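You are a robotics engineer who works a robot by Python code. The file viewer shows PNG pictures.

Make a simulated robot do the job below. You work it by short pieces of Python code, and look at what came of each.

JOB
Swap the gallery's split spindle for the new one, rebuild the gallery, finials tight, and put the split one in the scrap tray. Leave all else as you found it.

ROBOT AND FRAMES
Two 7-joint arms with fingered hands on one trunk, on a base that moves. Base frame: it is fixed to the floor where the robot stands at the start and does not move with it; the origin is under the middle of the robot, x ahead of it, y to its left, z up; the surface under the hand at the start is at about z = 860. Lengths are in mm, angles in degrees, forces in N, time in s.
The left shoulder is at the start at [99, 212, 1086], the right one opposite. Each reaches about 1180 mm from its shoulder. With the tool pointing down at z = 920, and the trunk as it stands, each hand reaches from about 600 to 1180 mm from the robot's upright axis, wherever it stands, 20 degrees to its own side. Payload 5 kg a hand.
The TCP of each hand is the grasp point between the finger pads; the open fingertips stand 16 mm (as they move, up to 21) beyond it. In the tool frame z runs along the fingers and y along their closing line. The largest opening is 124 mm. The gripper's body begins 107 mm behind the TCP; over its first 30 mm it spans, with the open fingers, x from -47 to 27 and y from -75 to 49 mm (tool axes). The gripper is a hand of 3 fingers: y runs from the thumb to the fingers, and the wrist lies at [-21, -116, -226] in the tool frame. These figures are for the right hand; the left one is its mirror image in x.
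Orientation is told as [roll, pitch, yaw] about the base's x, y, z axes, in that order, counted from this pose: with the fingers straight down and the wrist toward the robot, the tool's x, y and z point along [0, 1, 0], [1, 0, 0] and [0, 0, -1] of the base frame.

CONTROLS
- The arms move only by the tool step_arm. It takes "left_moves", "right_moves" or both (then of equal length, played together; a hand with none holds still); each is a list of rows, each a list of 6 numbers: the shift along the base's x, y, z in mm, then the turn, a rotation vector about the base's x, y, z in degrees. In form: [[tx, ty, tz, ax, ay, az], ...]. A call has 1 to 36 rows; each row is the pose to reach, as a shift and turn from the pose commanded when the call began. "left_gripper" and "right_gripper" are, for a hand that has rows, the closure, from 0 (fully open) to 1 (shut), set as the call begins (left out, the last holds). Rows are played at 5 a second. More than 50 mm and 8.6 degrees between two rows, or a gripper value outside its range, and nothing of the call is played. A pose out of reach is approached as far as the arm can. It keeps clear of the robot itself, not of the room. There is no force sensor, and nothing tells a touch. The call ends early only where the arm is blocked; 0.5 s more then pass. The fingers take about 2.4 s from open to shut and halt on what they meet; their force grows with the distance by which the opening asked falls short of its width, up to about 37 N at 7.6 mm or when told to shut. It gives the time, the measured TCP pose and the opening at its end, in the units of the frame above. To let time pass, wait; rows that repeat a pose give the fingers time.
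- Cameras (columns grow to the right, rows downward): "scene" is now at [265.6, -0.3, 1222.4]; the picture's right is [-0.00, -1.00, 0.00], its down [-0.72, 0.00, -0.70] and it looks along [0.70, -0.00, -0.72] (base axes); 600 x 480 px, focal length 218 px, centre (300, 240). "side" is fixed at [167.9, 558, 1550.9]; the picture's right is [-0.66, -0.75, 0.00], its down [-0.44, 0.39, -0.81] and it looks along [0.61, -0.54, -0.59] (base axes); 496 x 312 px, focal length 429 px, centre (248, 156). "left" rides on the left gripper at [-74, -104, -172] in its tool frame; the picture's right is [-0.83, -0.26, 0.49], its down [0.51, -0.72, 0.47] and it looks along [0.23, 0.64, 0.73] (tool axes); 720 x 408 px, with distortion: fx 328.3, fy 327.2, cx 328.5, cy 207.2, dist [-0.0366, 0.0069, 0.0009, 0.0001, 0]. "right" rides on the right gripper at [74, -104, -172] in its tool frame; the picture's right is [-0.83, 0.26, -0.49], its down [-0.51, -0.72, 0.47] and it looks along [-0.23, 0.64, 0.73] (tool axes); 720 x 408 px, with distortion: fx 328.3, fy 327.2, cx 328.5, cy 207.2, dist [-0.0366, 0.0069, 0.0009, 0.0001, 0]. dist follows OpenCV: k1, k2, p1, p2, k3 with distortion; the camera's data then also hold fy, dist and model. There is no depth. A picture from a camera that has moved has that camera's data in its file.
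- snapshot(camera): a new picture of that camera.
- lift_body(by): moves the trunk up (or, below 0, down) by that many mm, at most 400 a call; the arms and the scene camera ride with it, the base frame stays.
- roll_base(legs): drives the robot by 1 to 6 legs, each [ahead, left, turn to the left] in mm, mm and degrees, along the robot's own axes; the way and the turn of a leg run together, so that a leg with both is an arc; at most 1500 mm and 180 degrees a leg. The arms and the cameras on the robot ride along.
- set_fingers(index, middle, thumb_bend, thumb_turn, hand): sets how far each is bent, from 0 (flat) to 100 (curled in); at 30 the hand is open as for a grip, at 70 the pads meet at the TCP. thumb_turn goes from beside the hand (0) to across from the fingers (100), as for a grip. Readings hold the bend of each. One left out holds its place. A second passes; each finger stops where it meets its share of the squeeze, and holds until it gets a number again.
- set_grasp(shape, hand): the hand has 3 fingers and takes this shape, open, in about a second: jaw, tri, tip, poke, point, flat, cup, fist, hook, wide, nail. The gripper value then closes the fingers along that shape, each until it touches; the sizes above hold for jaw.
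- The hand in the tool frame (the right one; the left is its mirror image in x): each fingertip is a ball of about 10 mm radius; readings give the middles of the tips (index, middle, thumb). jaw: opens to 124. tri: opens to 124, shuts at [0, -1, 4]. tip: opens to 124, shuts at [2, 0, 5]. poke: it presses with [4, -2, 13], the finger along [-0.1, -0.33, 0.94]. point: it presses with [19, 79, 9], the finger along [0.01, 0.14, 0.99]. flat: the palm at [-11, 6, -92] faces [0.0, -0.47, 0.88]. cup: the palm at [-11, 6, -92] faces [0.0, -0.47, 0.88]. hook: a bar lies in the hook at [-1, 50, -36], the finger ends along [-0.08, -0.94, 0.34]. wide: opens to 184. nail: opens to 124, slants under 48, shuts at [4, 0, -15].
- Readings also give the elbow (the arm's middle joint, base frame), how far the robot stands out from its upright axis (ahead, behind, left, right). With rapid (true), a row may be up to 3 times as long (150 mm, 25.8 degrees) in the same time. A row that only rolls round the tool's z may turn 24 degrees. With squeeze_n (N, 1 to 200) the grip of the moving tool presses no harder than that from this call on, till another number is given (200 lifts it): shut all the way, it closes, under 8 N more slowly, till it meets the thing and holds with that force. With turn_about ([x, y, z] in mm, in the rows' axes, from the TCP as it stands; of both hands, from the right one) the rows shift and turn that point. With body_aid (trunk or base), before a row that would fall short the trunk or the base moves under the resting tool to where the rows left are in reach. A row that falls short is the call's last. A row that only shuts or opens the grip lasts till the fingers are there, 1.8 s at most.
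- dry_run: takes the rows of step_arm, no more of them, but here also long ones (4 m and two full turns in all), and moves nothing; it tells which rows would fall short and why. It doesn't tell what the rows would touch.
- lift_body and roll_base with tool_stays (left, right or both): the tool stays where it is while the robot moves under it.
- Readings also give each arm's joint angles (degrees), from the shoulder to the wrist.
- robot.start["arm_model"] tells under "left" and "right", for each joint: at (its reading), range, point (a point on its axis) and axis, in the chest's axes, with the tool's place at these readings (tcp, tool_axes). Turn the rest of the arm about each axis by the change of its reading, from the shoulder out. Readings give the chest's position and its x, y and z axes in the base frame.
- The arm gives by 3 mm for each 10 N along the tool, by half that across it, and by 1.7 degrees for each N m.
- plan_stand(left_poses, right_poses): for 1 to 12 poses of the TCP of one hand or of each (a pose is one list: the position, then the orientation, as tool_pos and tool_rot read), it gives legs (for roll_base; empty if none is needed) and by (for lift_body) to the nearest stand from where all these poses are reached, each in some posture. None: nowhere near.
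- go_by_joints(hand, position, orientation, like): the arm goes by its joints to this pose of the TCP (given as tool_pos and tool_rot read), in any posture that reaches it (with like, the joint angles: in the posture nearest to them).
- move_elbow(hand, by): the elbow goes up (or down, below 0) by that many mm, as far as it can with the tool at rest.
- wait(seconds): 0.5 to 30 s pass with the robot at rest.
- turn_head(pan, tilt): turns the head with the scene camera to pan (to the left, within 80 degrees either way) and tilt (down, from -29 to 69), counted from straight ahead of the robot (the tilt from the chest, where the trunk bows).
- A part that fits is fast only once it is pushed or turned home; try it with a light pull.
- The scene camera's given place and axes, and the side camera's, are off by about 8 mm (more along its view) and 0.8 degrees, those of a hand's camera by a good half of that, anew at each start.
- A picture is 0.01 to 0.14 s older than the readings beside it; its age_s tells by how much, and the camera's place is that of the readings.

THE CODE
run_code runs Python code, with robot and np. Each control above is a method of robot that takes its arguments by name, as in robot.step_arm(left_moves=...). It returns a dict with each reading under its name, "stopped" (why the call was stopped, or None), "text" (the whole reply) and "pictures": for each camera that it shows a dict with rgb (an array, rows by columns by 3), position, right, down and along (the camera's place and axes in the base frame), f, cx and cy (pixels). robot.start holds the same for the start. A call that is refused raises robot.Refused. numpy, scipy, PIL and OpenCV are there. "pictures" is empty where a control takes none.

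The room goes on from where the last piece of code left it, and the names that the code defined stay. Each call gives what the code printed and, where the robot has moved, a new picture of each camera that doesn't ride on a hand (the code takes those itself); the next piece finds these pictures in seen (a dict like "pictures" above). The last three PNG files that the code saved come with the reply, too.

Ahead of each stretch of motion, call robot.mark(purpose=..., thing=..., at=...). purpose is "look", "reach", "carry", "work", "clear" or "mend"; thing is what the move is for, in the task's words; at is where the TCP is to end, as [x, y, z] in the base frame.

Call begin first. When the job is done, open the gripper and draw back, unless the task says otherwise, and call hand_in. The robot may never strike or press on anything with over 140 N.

Request:
begin()

```text
The code runs in /workdir/runs/start0.
time_s: 0.0
left_tool_pos: [469.3, 450.6, 1060.1]
left_tool_rot: [0.0, -0.1, 0.0]
left_opening: 123.7
left_shape: jaw
left_bend: [30.0, 30.0, 30.0, 97.0]
left_fingertips: [[-8.4, 71.4, 4.5], [15.9, 71.1, 5.1], [0.2, -72.3, 2.1]]
left_joint angles: [29.3, 74.1, 51.7, 135.7, 86.7, -102.8, 33.5]
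left_elbow: [107.0, 678.5, 979.1]
right_tool_pos: [696.6, -109.7, 1089.4]
right_tool_rot: [-0.1, 0.0, 0.0]
right_opening: 123.6
right_shape: jaw
right_bend: [30.0, 30.0, 30.0, 97.0]
right_fingertips: [[9.3, 71.9, 3.8], [-15.8, 70.9, 4.5], [-0.2, -72.2, 2.2]]
right_joint angles: [116.3, 35.5, -45.9, 117.4, 60.2, -115.2, 60.3]
right_elbow: [501.2, -470.2, 1040.6]
trunk travel left (down, up): [-275.0, 288.0]
robot x, y, heading: [0.7, 0.9, -0.2]
stands out: [793.0, 297.0, 767.0, 561.0]
chest position: [82.7, 1.0, 1098.0]
chest axes: [[0.8074, 0.0, -0.59], [0.0, 1.0, 0.0], [0.59, 0.0, 0.8074]]
head pan, tilt: [-0.2, 46.0]
at 0 s; pictures: scene, side
```

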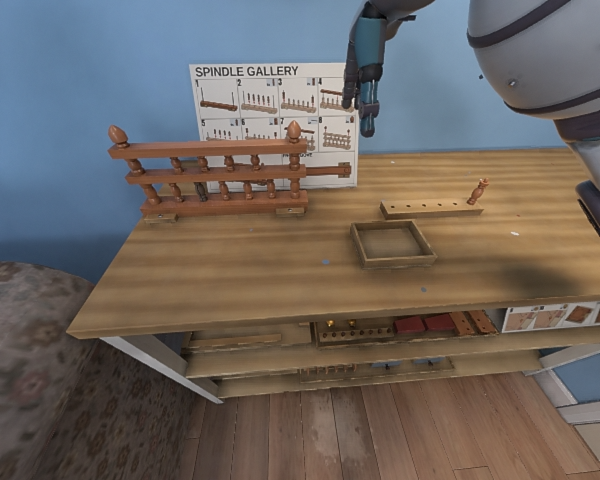

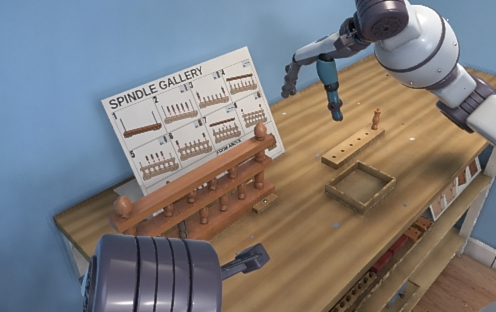

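```python
from PIL import Image
import cv2, json
print(robot.start.keys())
print(robot.start['arm_model'])
def save(p,name,box=None,s=1):
    im=Image.fromarray(p['rgb'] if isinstance(p,dict) else p)
    if box: im=im.crop(box)
    if s!=1: im=im.resize((int(im.width*s),int(im.height*s)),Image.BICUBIC)
    im.save(name)
P=robot.start['pictures']
for k in P: print(k,{a:b for a,b in P[k].items() if a!='rgb'})
save(P['scene'],'a.png',(90,50,380,240),5)
save(P['side'],'b.png',(80,30,420,270),4)
r=robot.snapshot(camera='right'); save(r['pictures']['right'],'c.png',None,2)
print({a:b for a,b in r['pictures']['right'].items() if a!='rgb'})
```

```text
dict_keys(['stopped', 'text', 'time_s', 'left_tool_pos', 'left_tool_rot', 'left_opening', 'left_shape', 'left_bend', 'left_fingertips', 'left_joint angles', 'left_elbow', 'right_tool_pos', 'right_tool_rot', 'right_opening', 'right_shape', 'right_bend', 'right_fingertips', 'right_joint angles', 'right_elbow', 'trunk travel left (down, up)', 'robot x, y, heading', 'stands out', 'chest position', 'chest axes', 'head pan, tilt', 'pictures', 'arm_model'])
{'left': {'at': [29.31, 74.11, 51.7, 135.7, 86.73, -102.8, 33.5], 'range': [[-66.0, 170.0], [-23.0, 147.0], [-147.0, 147.0], [2.0, 144.0], [-164.0, 164.0], [-115.0, 115.0], [-172.0, 172.0]], 'point': [[20.0, 127.9, 0.0], [20.0, 211.7, 0.0], [39.2, 349.8, -34.3], [90.3, 679.6, -79.7], [101.3, 633.2, 58.1], [108.4, 471.5, 311.1], [161.0, 471.5, 295.1]], 'axis': [[0.0, -1.0, 0.0], [0.872, 0.0, 0.4895], [-0.1341, -0.9618, 0.2388], [0.9761, -0.1697, -0.1356], [-0.0235, 0.5382, -0.8425], [-0.16, -0.8339, -0.5282], [-0.9571, 0.0001, 0.2897]], 'slides': [False, False, False, False, False, False, False], 'tcp': [334.9, 450.2, 197.3], 'tool_axes': [[0.0001, 1.0, 0.0], [0.8074, -0.0001, 0.59],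 [0.59, -0.0001, -0.8074]]}, 'right': {'at': [116.25, 35.48, -45.91, 117.36, 60.23, -115.17, 60.31], 'range': [[-66.0, 170.0], [-23.0, 147.0], [-147.0, 147.0], [2.0, 144.0], [-164.0, 164.0], [-115.0, 115.0], [-172.0, 172.0]], 'point': [[20.0, -128.0, 0.0], [20.0, -211.7, 0.0], [124.8, -295.0, 51.7], [371.8, -468.4, 201.3], [357.0, -366.2, 304.2], [273.8, -130.1, 470.1], [326.5, -130.1, 454.2]], 'axis': [[0.0, -1.0, 0.0], [0.4423, 0.0, -0.8969], [0.7303, -0.5804, 0.3602], [-0.6799, -0.5666, 0.4656], [-0.2769, 0.7862, 0.5524], [0.2518, -0.4954, 0.8314], [0.9571, 0.0, -0.2899]], 'slides': [False, False, False, False, False, False, False], 'tcp': [500.4, -108.7, 356.3], 'tool_axes': [[0.0001, 1.0, 0.0001], [0.8075, -0.0001, 0.5899], [0.5899, 0.0, -0.8075]]}}
scene {'position': array([ 2.6560e+02, -3.0000e-01,  1.2224e+03]), 'right': array([-0.0033, -1.    ,  0.    ]), 'down': array([-0.7189,  0.0024, -0.6951]), 'along': array([ 0.6951, -0.0023, -0.7189]), 'f': 218.2, 'cx': 300.0, 'cy': 240.0, 'age_s': 0.049}
right {'position': array([ 592.7,  -34.5, 1262. ]), 'right': array([ 0.2632, -0.8302,  0.4915]), 'down': array([-0.7214, -0.5076, -0.4711]), 'along': array([ 0.6406, -0.2306, -0.7325]), 'f': 328.3, 'cx': 328.5, 'cy': 207.2, 'fy': 327.2, 'dist': array([-0.0366,  0.0069,  0.0009,  0.0001,  0.    ]), 'model': 'radial', 'age_s': 0.034}
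left {'position': array([ 365.4,  375.6, 1229.3]), 'right': array([-0.2624, -0.8308, -0.4908]), 'down': array([-0.7218,  0.5065, -0.4715]), 'along': array([ 0.6403,  0.2305, -0.7327]), 'f': 328.3, 'cx': 328.5, 'cy': 207.2, 'fy': 327.2, 'dist': array([-0.0366,  0.0069,  0.0009,  0.0001,  0.    ]), 'model': 'radial', 'age_s': 0.038}
side {'position': array([ 167.9,  558. , 1550.9]), 'right': array([-0.6637, -0.748 ,  0.    ]), 'down': array([-0.4395,  0.39  , -0.8091]), 'along': array([ 0.6052, -0.5371, -0.5876]), 'f': 428.6, 'cx': 248.0, 'cy': 156.0, 'age_s': 0.062}
{'position': array([ 592.7,  -34.5, 1262. ]), 'right': array([ 0.2632, -0.8302,  0.4915]), 'down': array([-0.7214, -0.5076, -0.4711]), 'along': array([ 0.6406, -0.2306, -0.7325]), 'f': 328.3, 'cx': 328.5, 'cy': 207.2, 'fy': 327.2, 'dist': array([-0.0366,  0.0069,  0.0009,  0.0001,  0.    ]), 'model': 'radial', 'age_s': 0.034}
at 0 s; pictures: a.png, b.png, c.png
```

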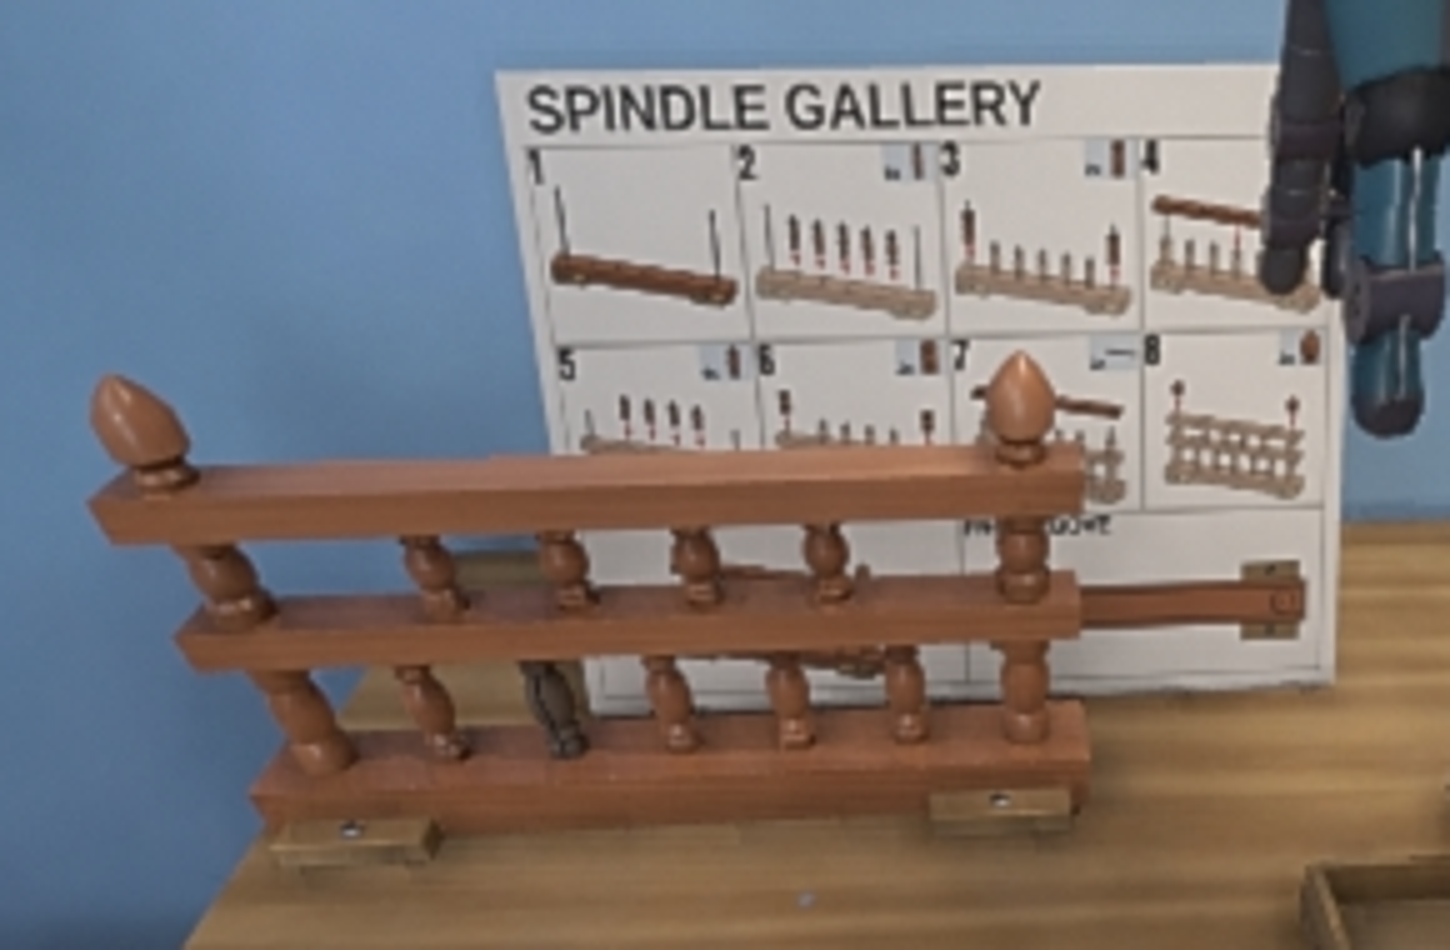

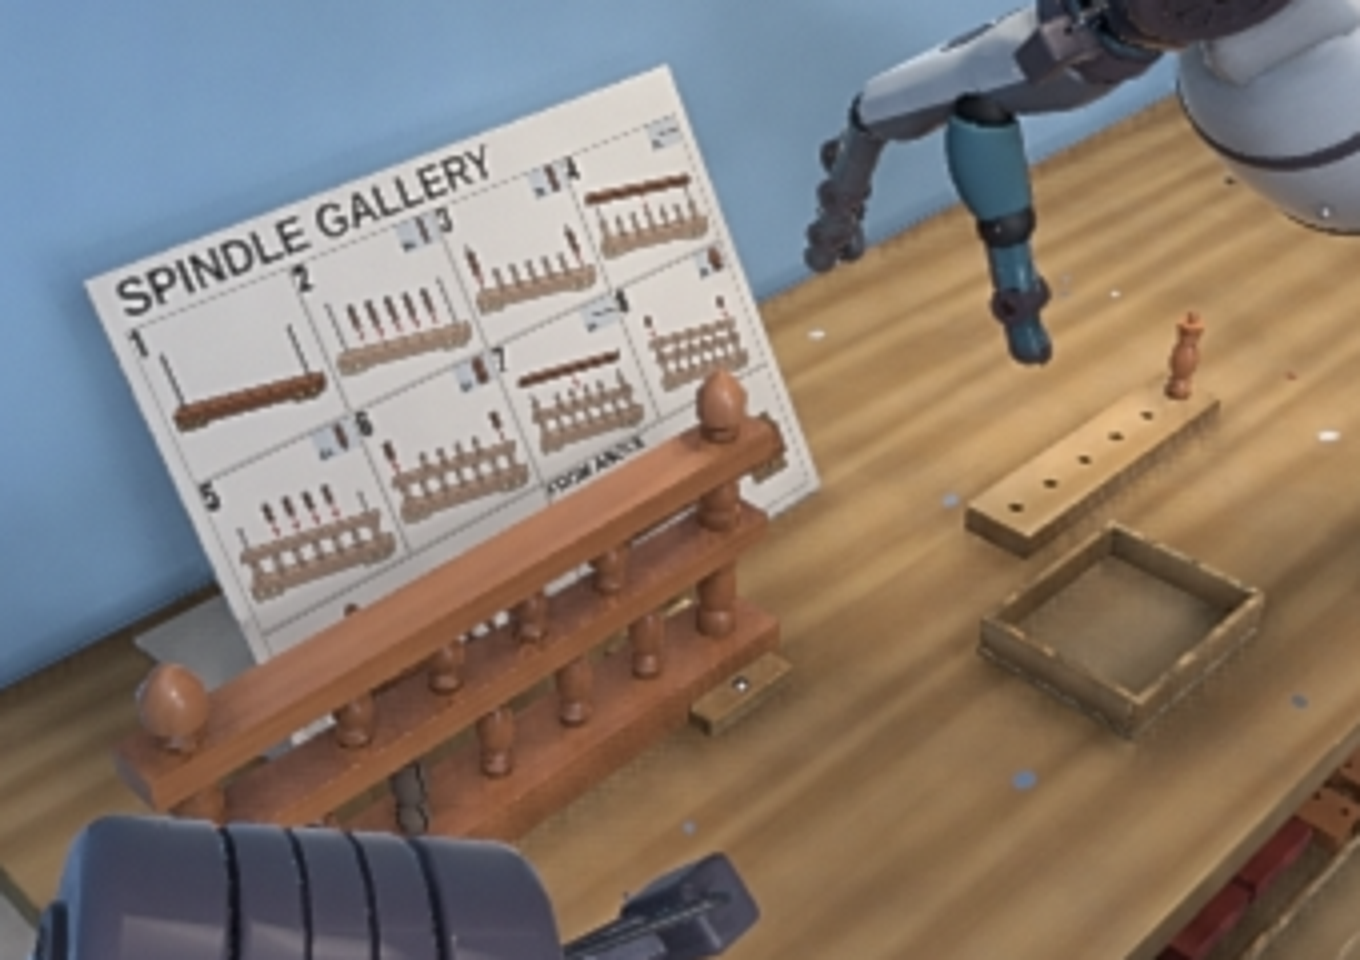

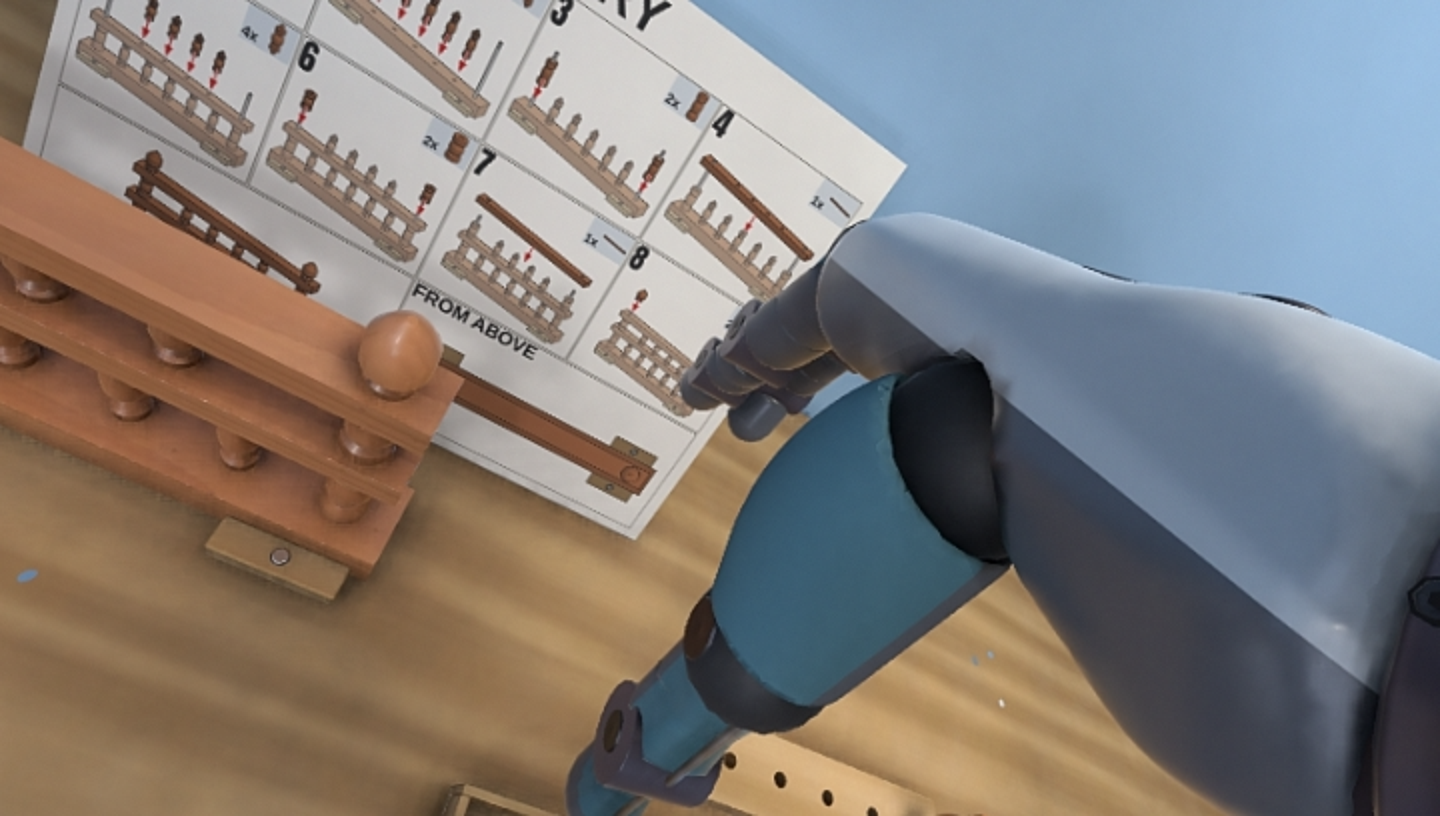

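```python
l=robot.snapshot(camera='left'); save(l['pictures']['left'],'a.png',None,2)
save(P['scene'],'b.png',(330,160,520,280),7)
save(P['scene'],'c.png',(150,280,600,420),3.3)
```

```text
at 0 s; pictures: a.png, b.png, c.png
```

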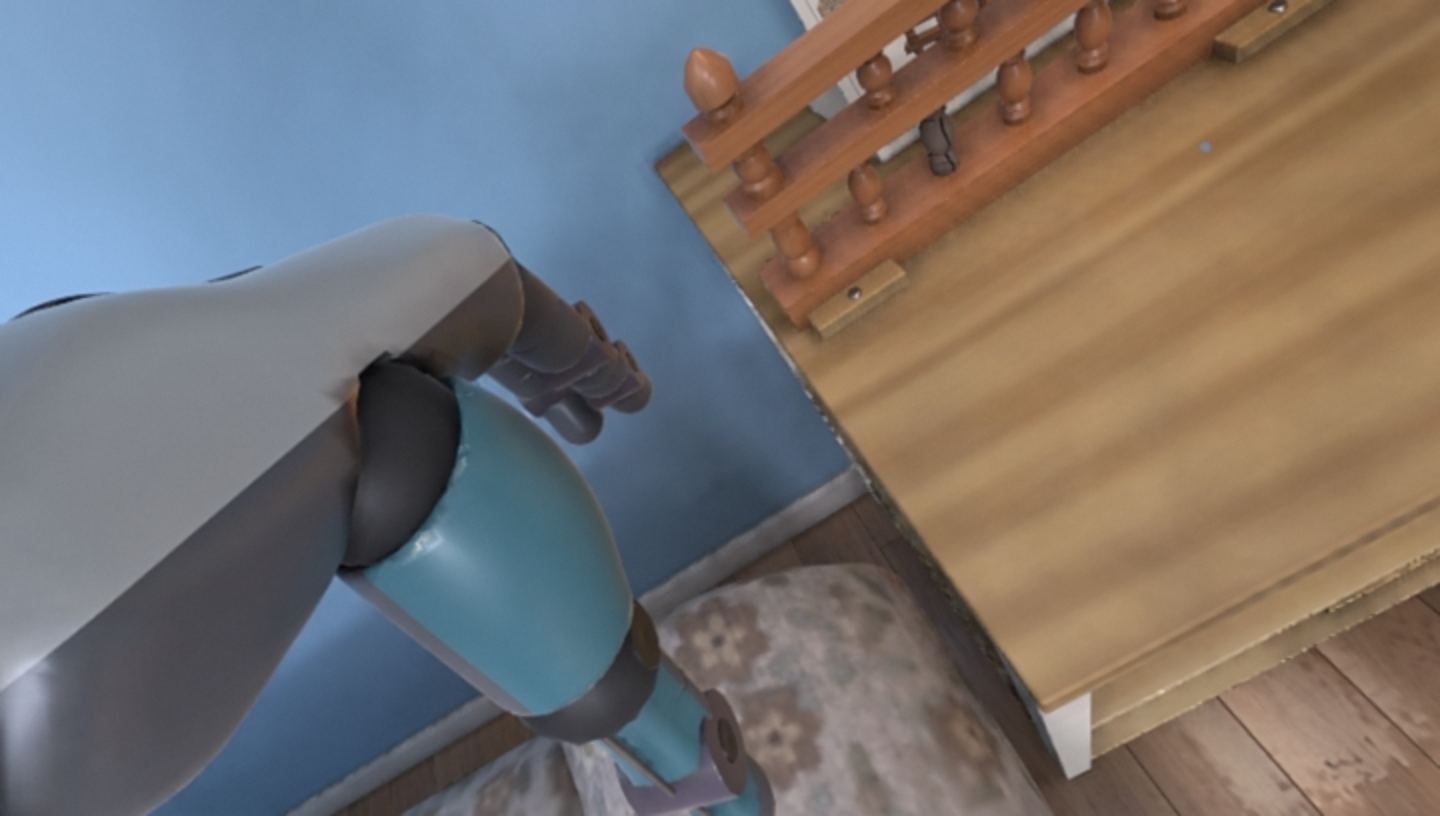

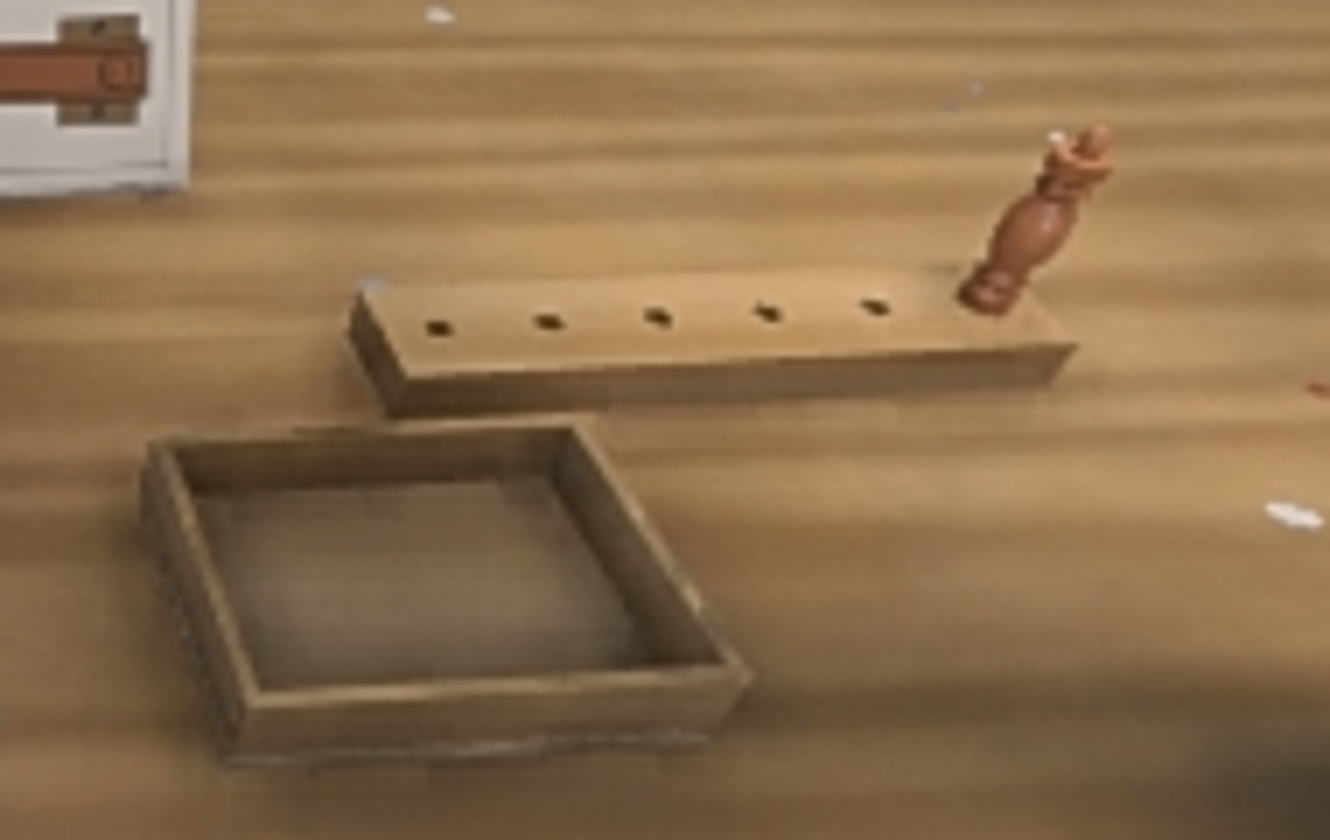

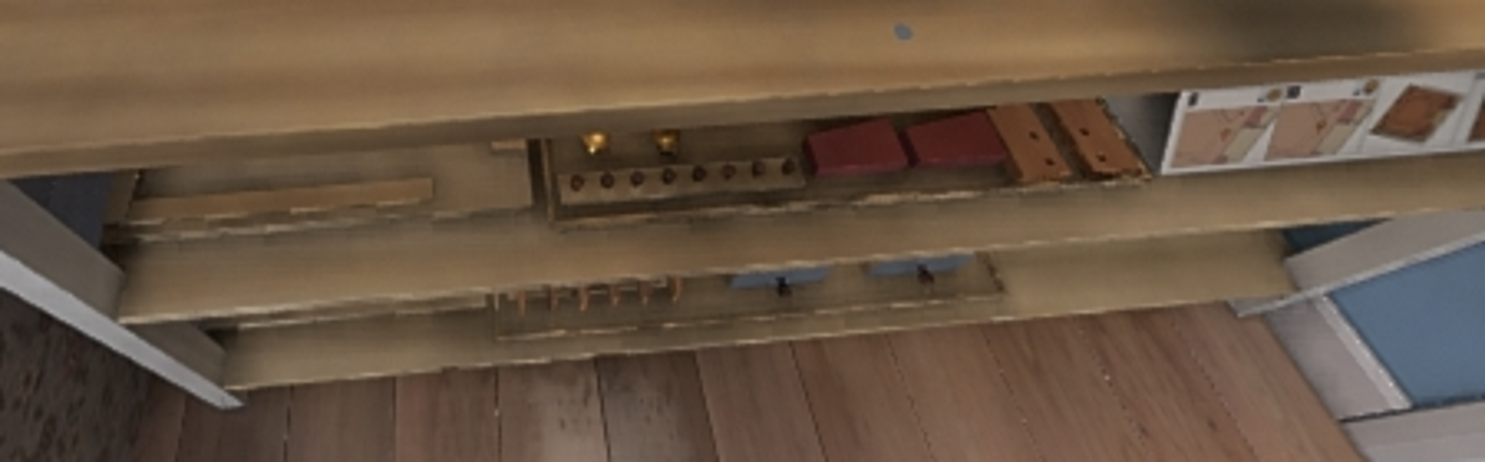

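```python
from PIL import ImageDraw
from scipy.spatial.transform import Rotation as Rot
from scipy.optimize import least_squares
def snap(c,n=1):
    ps=[robot.snapshot(camera=c)['pictures'][c] for _ in range(n)]
    p=dict(ps[-1]); p['rgb']=np.mean([q['rgb'].astype(float) for q in ps],0).round().astype(np.uint8); return p
S0={c:snap(c,4) for c in ['scene','side','left','right']}
def zoom(p,name,box,s,step=10,pts=None,lines=None,gain=1.0):
    a=p['rgb'] if isinstance(p,dict) else p
    if gain!=1: a=np.clip(a.astype(float)*gain,0,255).astype(np.uint8)
    im=Image.fromarray(a).crop(box); im=im.resize((im.width*s,im.height*s),Image.BICUBIC)
    d=ImageDraw.Draw(im)
    # continuous coords: pixel i spans i..i+1
    for x in range((box[0]+step-1)//step*step,box[2],step):
        X=(x-box[0])*s; d.line([X,0,X,8],fill=(255,255,0)); d.text((X+2,8),str(x),fill=(255,255,0))
        for y in range((box[1]+step-1)//step*step,box[3],step):
            Y=(y-box[1])*s; d.point([(X,Y),(X+1,Y),(X,Y+1),(X-1,Y),(X,Y-1)],fill=(0,255,255))
    for y in range((box[1]+step-1)//step*step,box[3],step):
        Y=(y-box[1])*s; d.line([0,Y,8,Y],fill=(255,255,0)); d.text((10,Y-5),str(y),fill=(255,255,0))
    if lines is not None:
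        for L in lines:
            d.line([((u-box[0])*s,(v-box[1])*s) for u,v in L],fill=(0,255,0))
    if pts is not None:
        for u,v in pts:
            X=(u-box[0])*s;Y=(v-box[1])*s; d.line([X-4,Y,X+4,Y],fill=(255,0,255)); d.line([X,Y-4,X,Y+4],fill=(255,0,255))
    if name: im.save(name)
    return im
zoom(S0['scene'],'a.png',(100,115,220,230),10)
zoom(S0['scene'],'b.png',(220,115,370,230),10)
zoom(S0['left'],'c.png',(320,0,470,180),7)
```

```text
at 0 s; pictures: a.png, b.png, c.png
```

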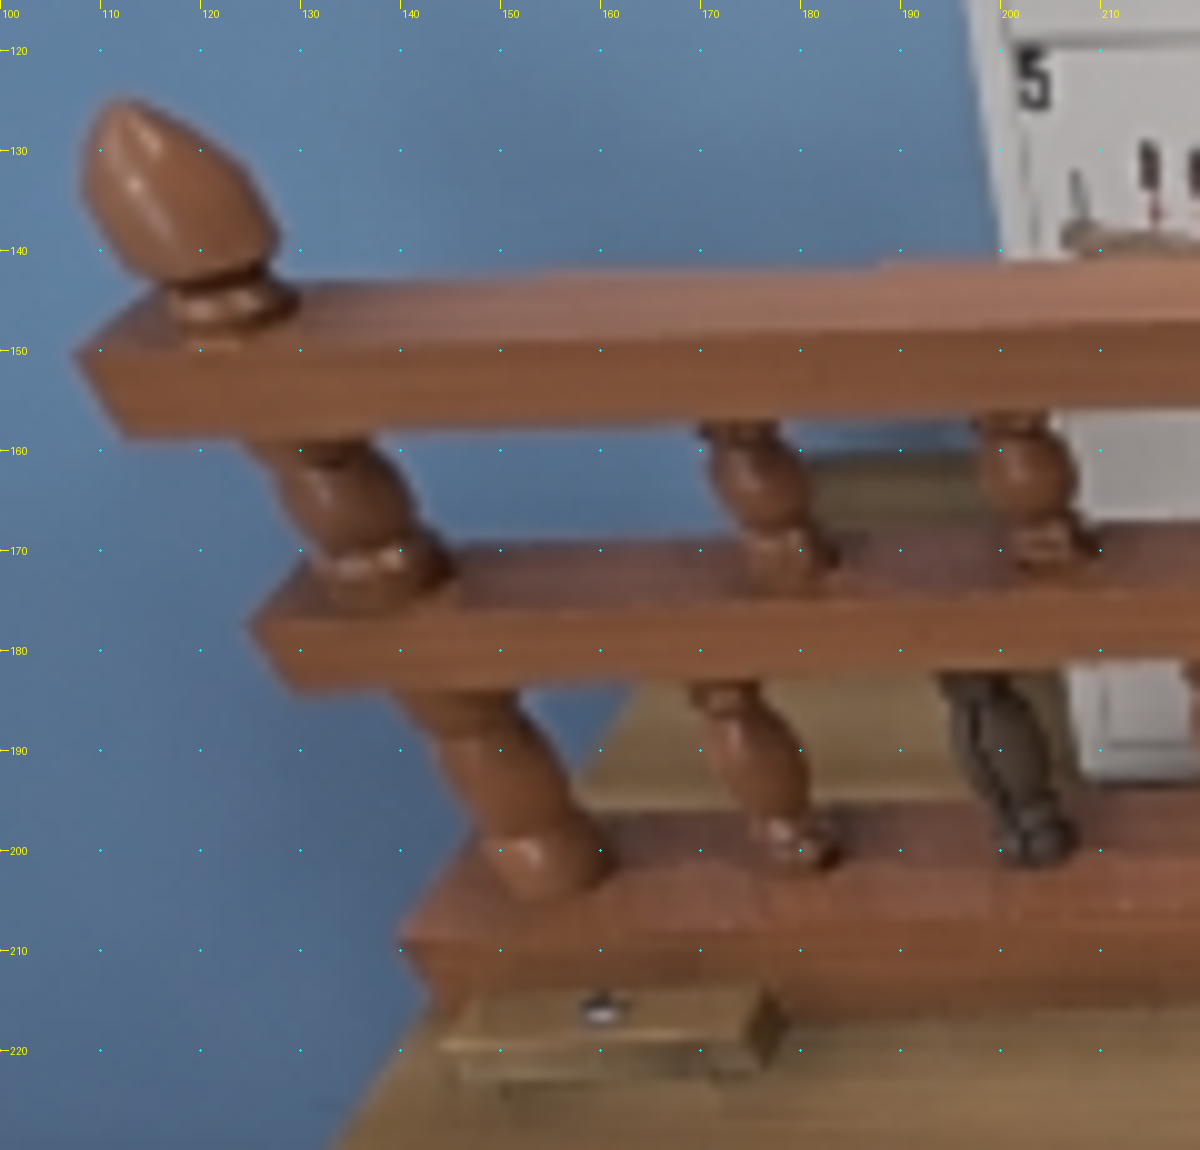

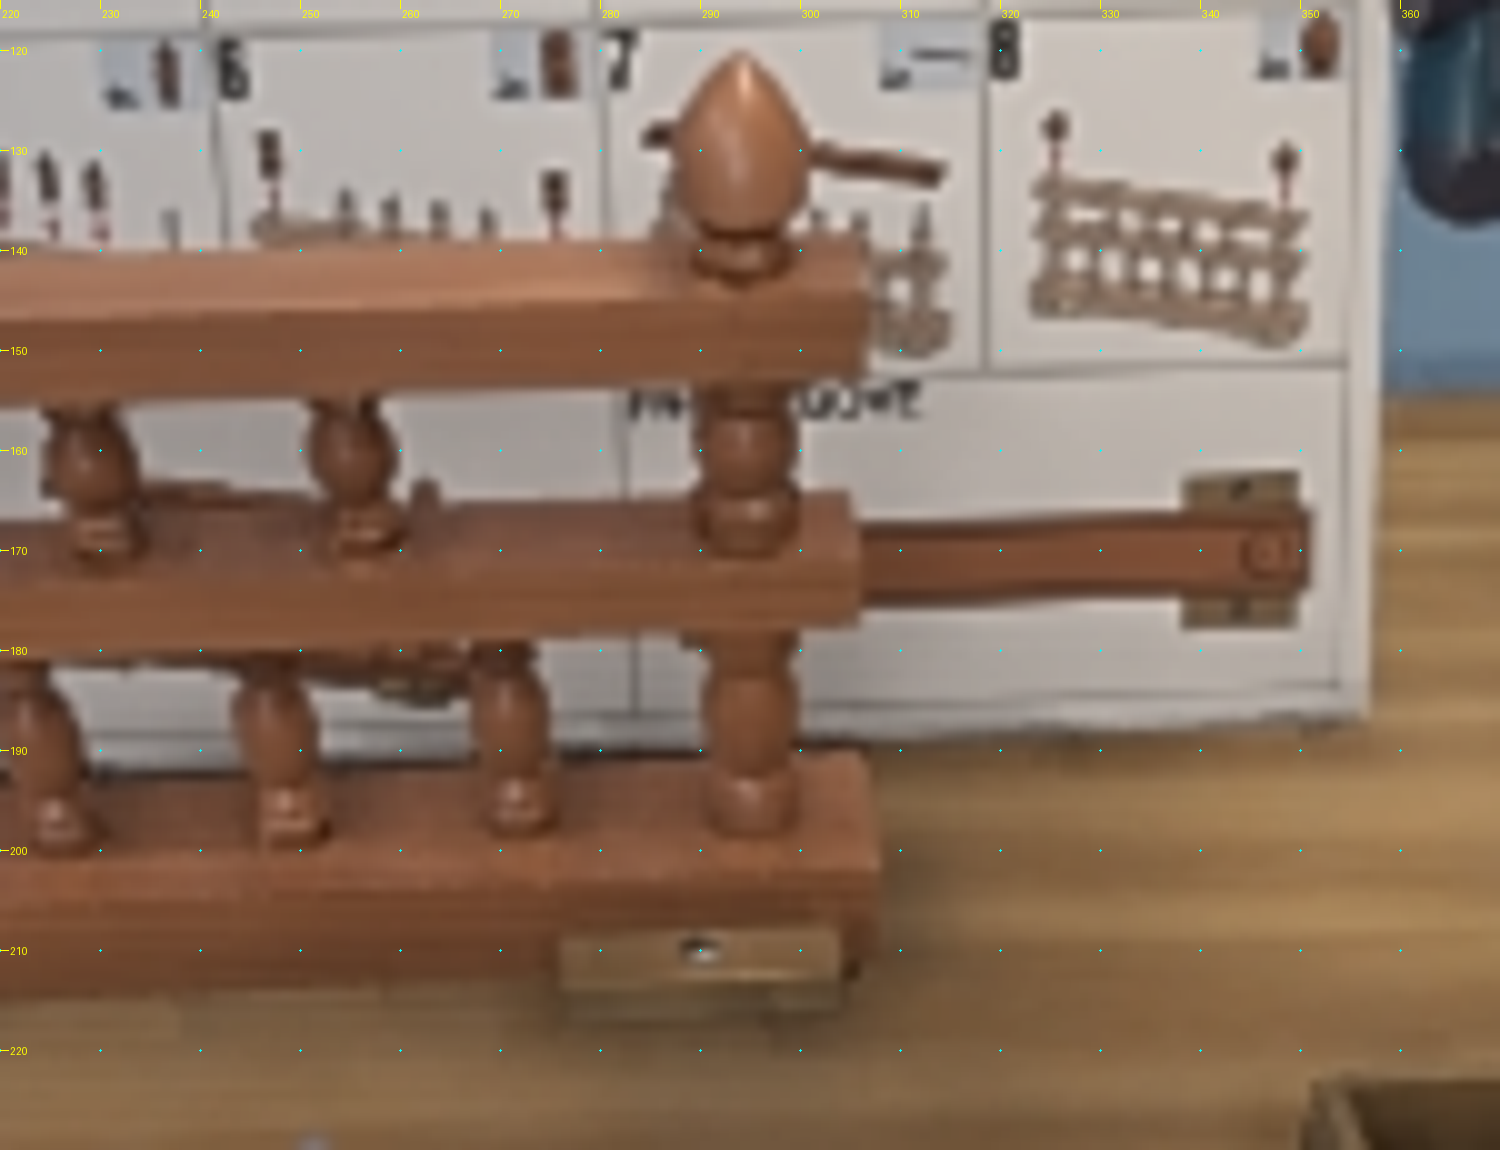

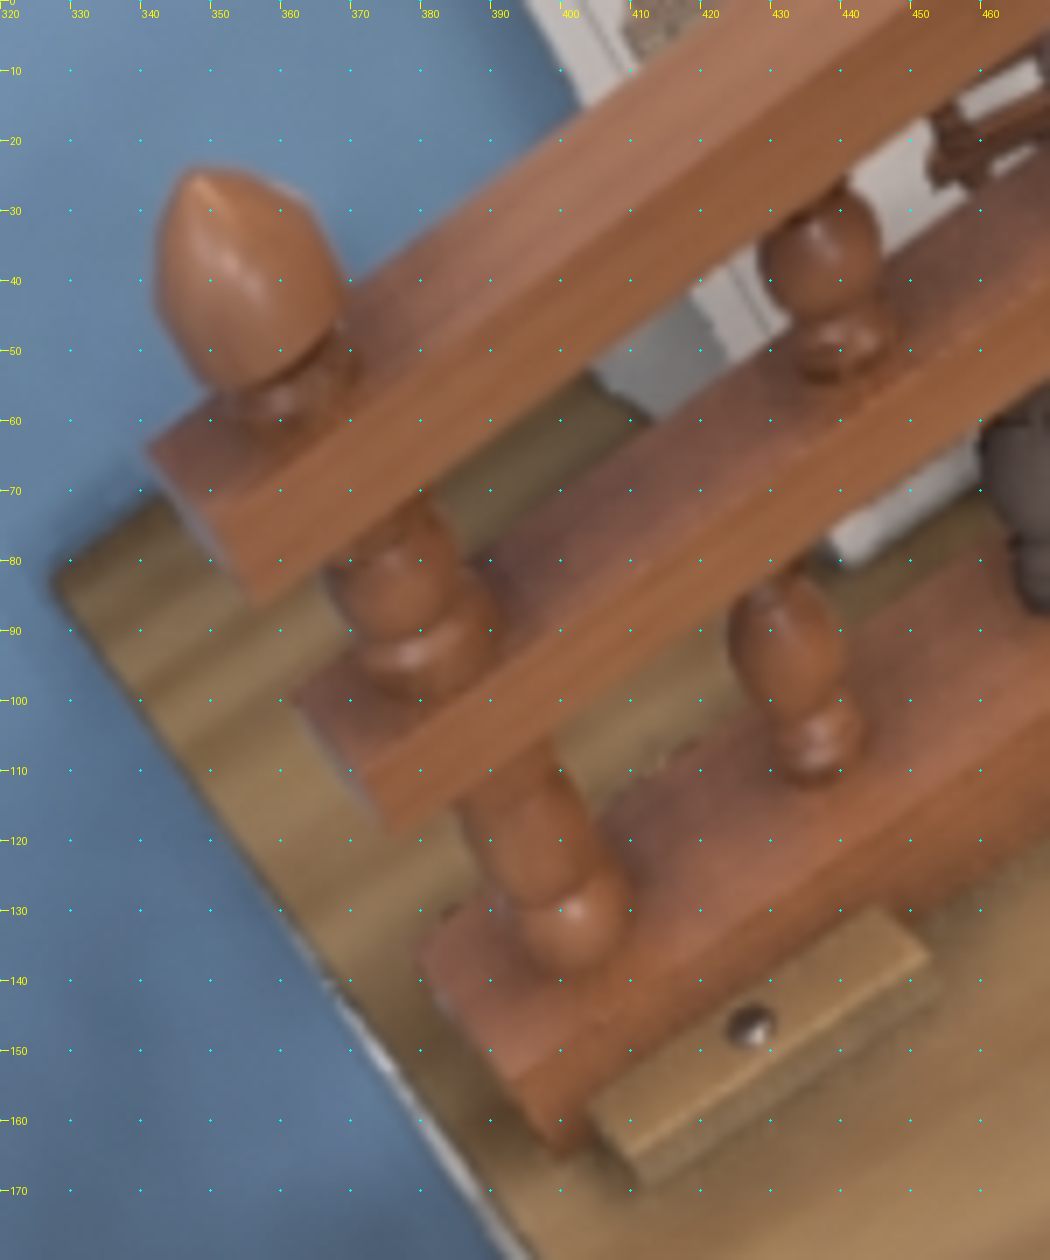

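```python
zoom(S0['right'],'a.png',(0,60,250,310),5)
zoom(S0['side'],'b.png',(100,110,300,260),7)
zoom(S0['left'],'c.png',(450,0,680,110),6)
```

```text
at 0 s; pictures: a.png, b.png, c.png
```

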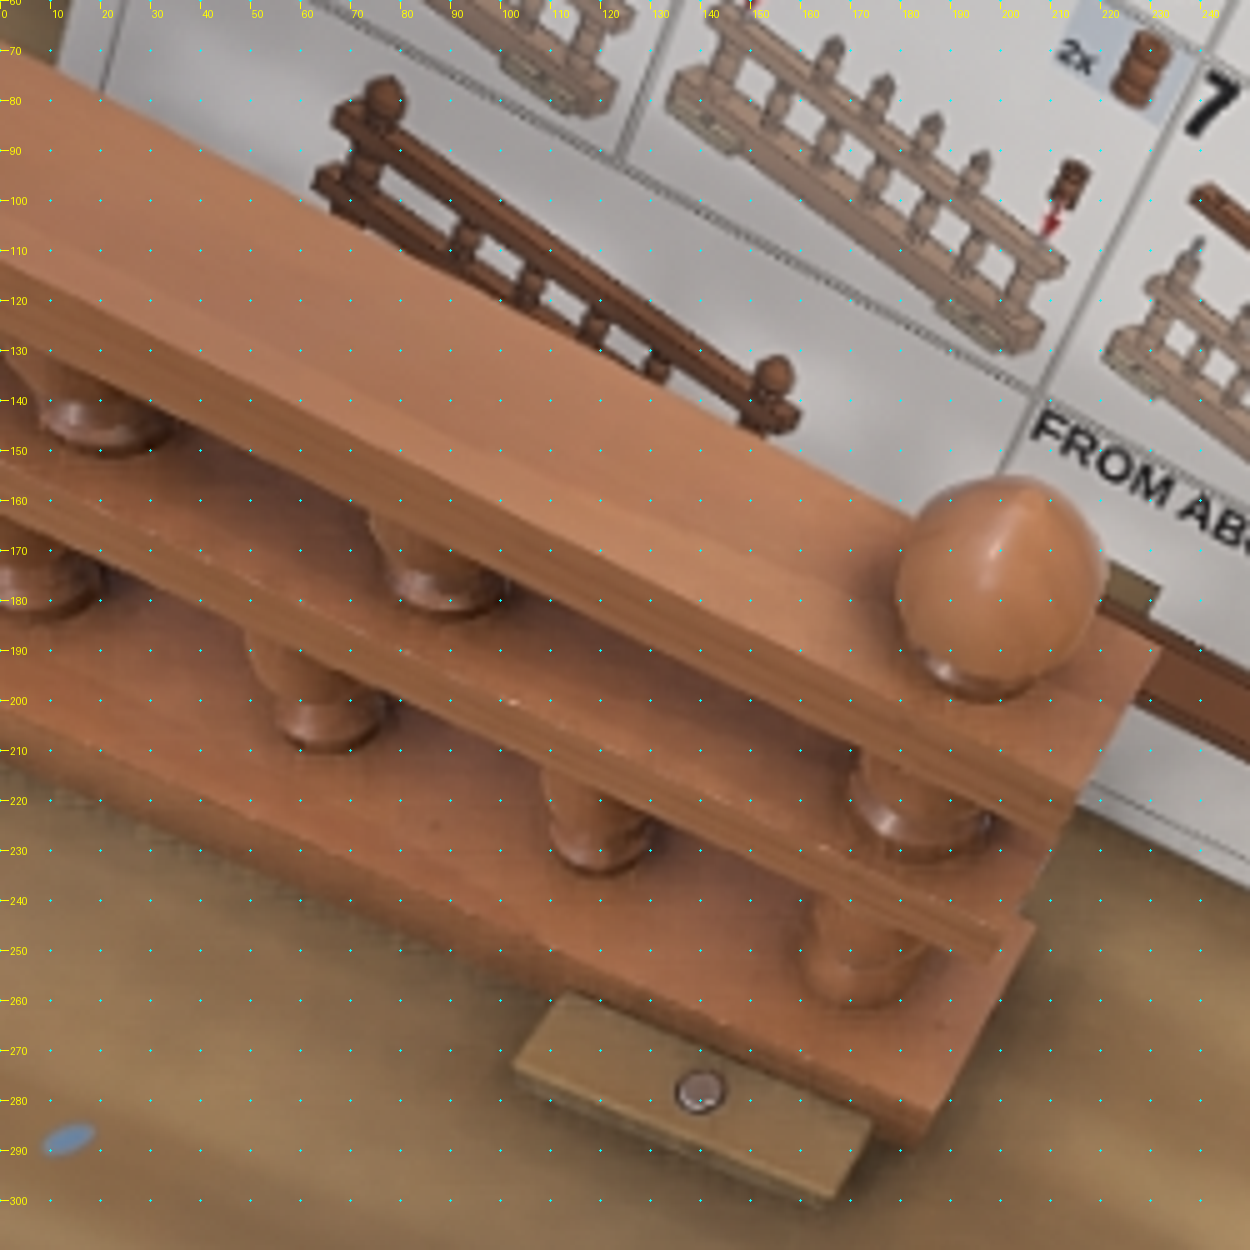

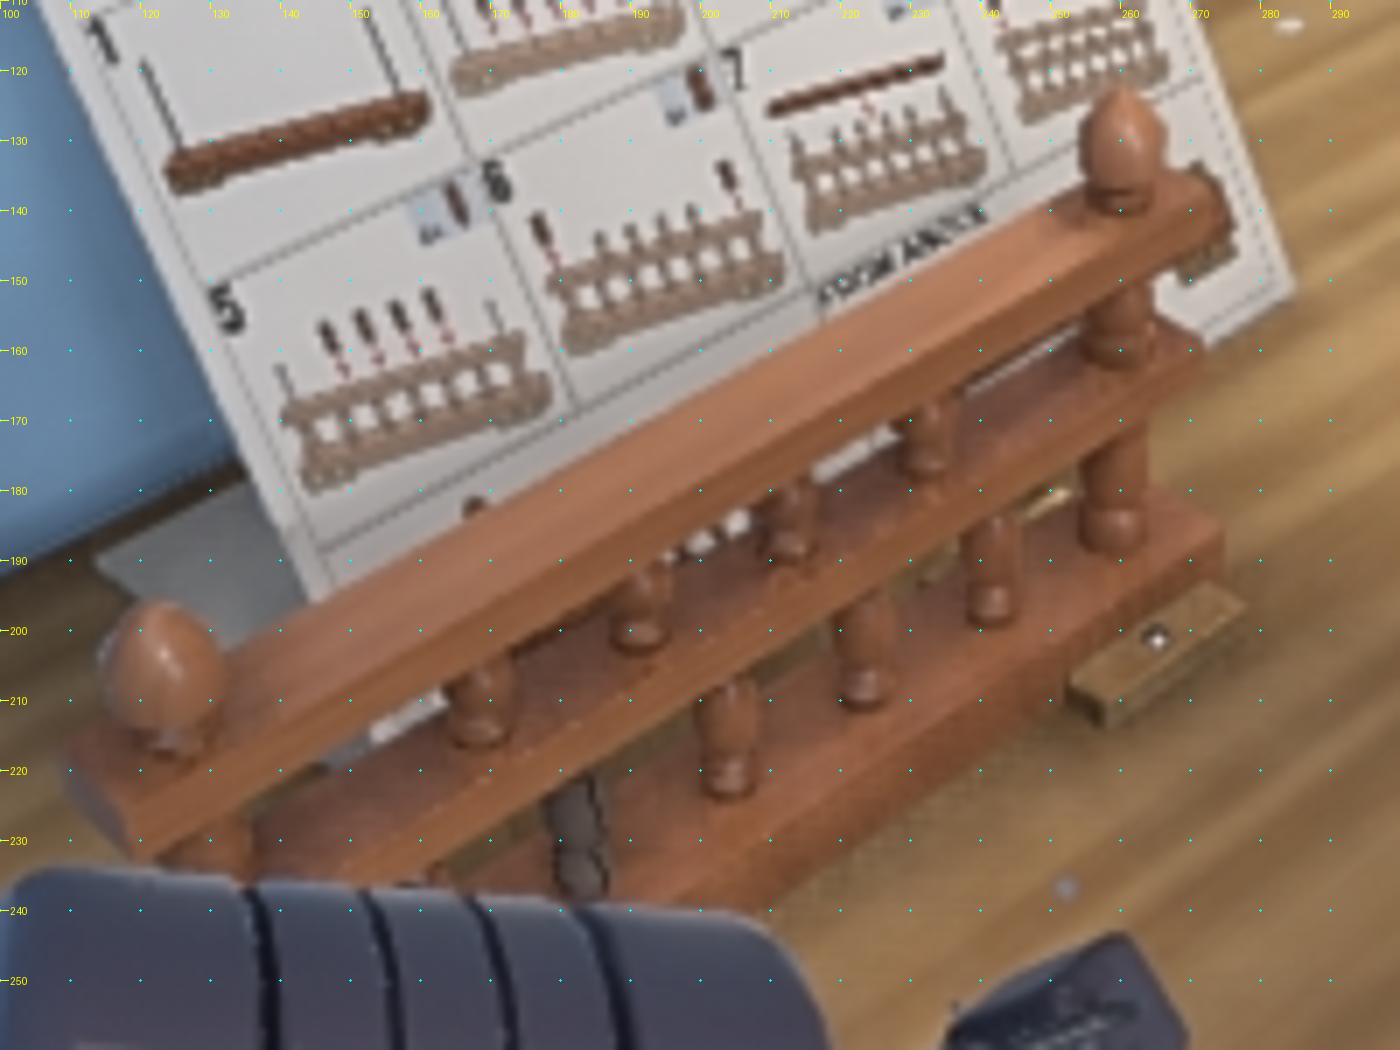

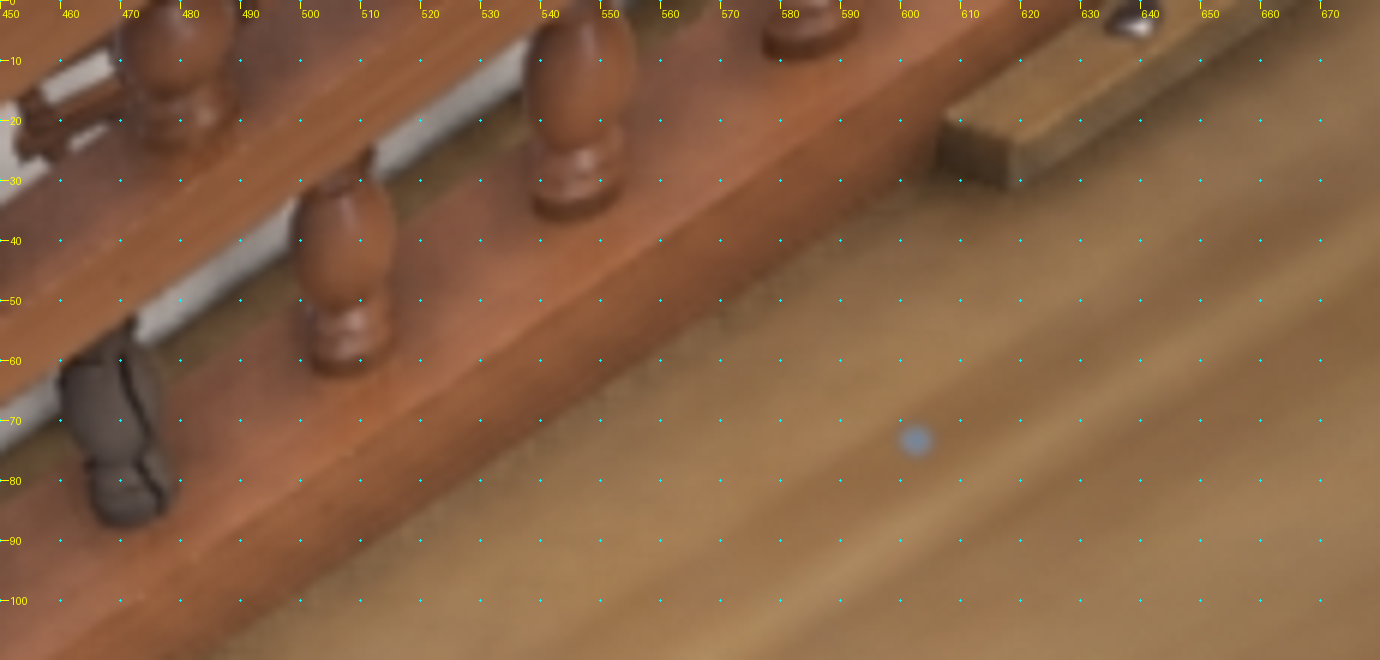

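```python
zoom(S0['side'],'a.png',(260,50,430,240),7)
zoom(S0['scene'],'b.png',(310,150,530,300),6)
zoom(S0['right'],'c.png',(200,240,520,408),4)
```

```text
at 0 s; pictures: a.png, b.png, c.png
```

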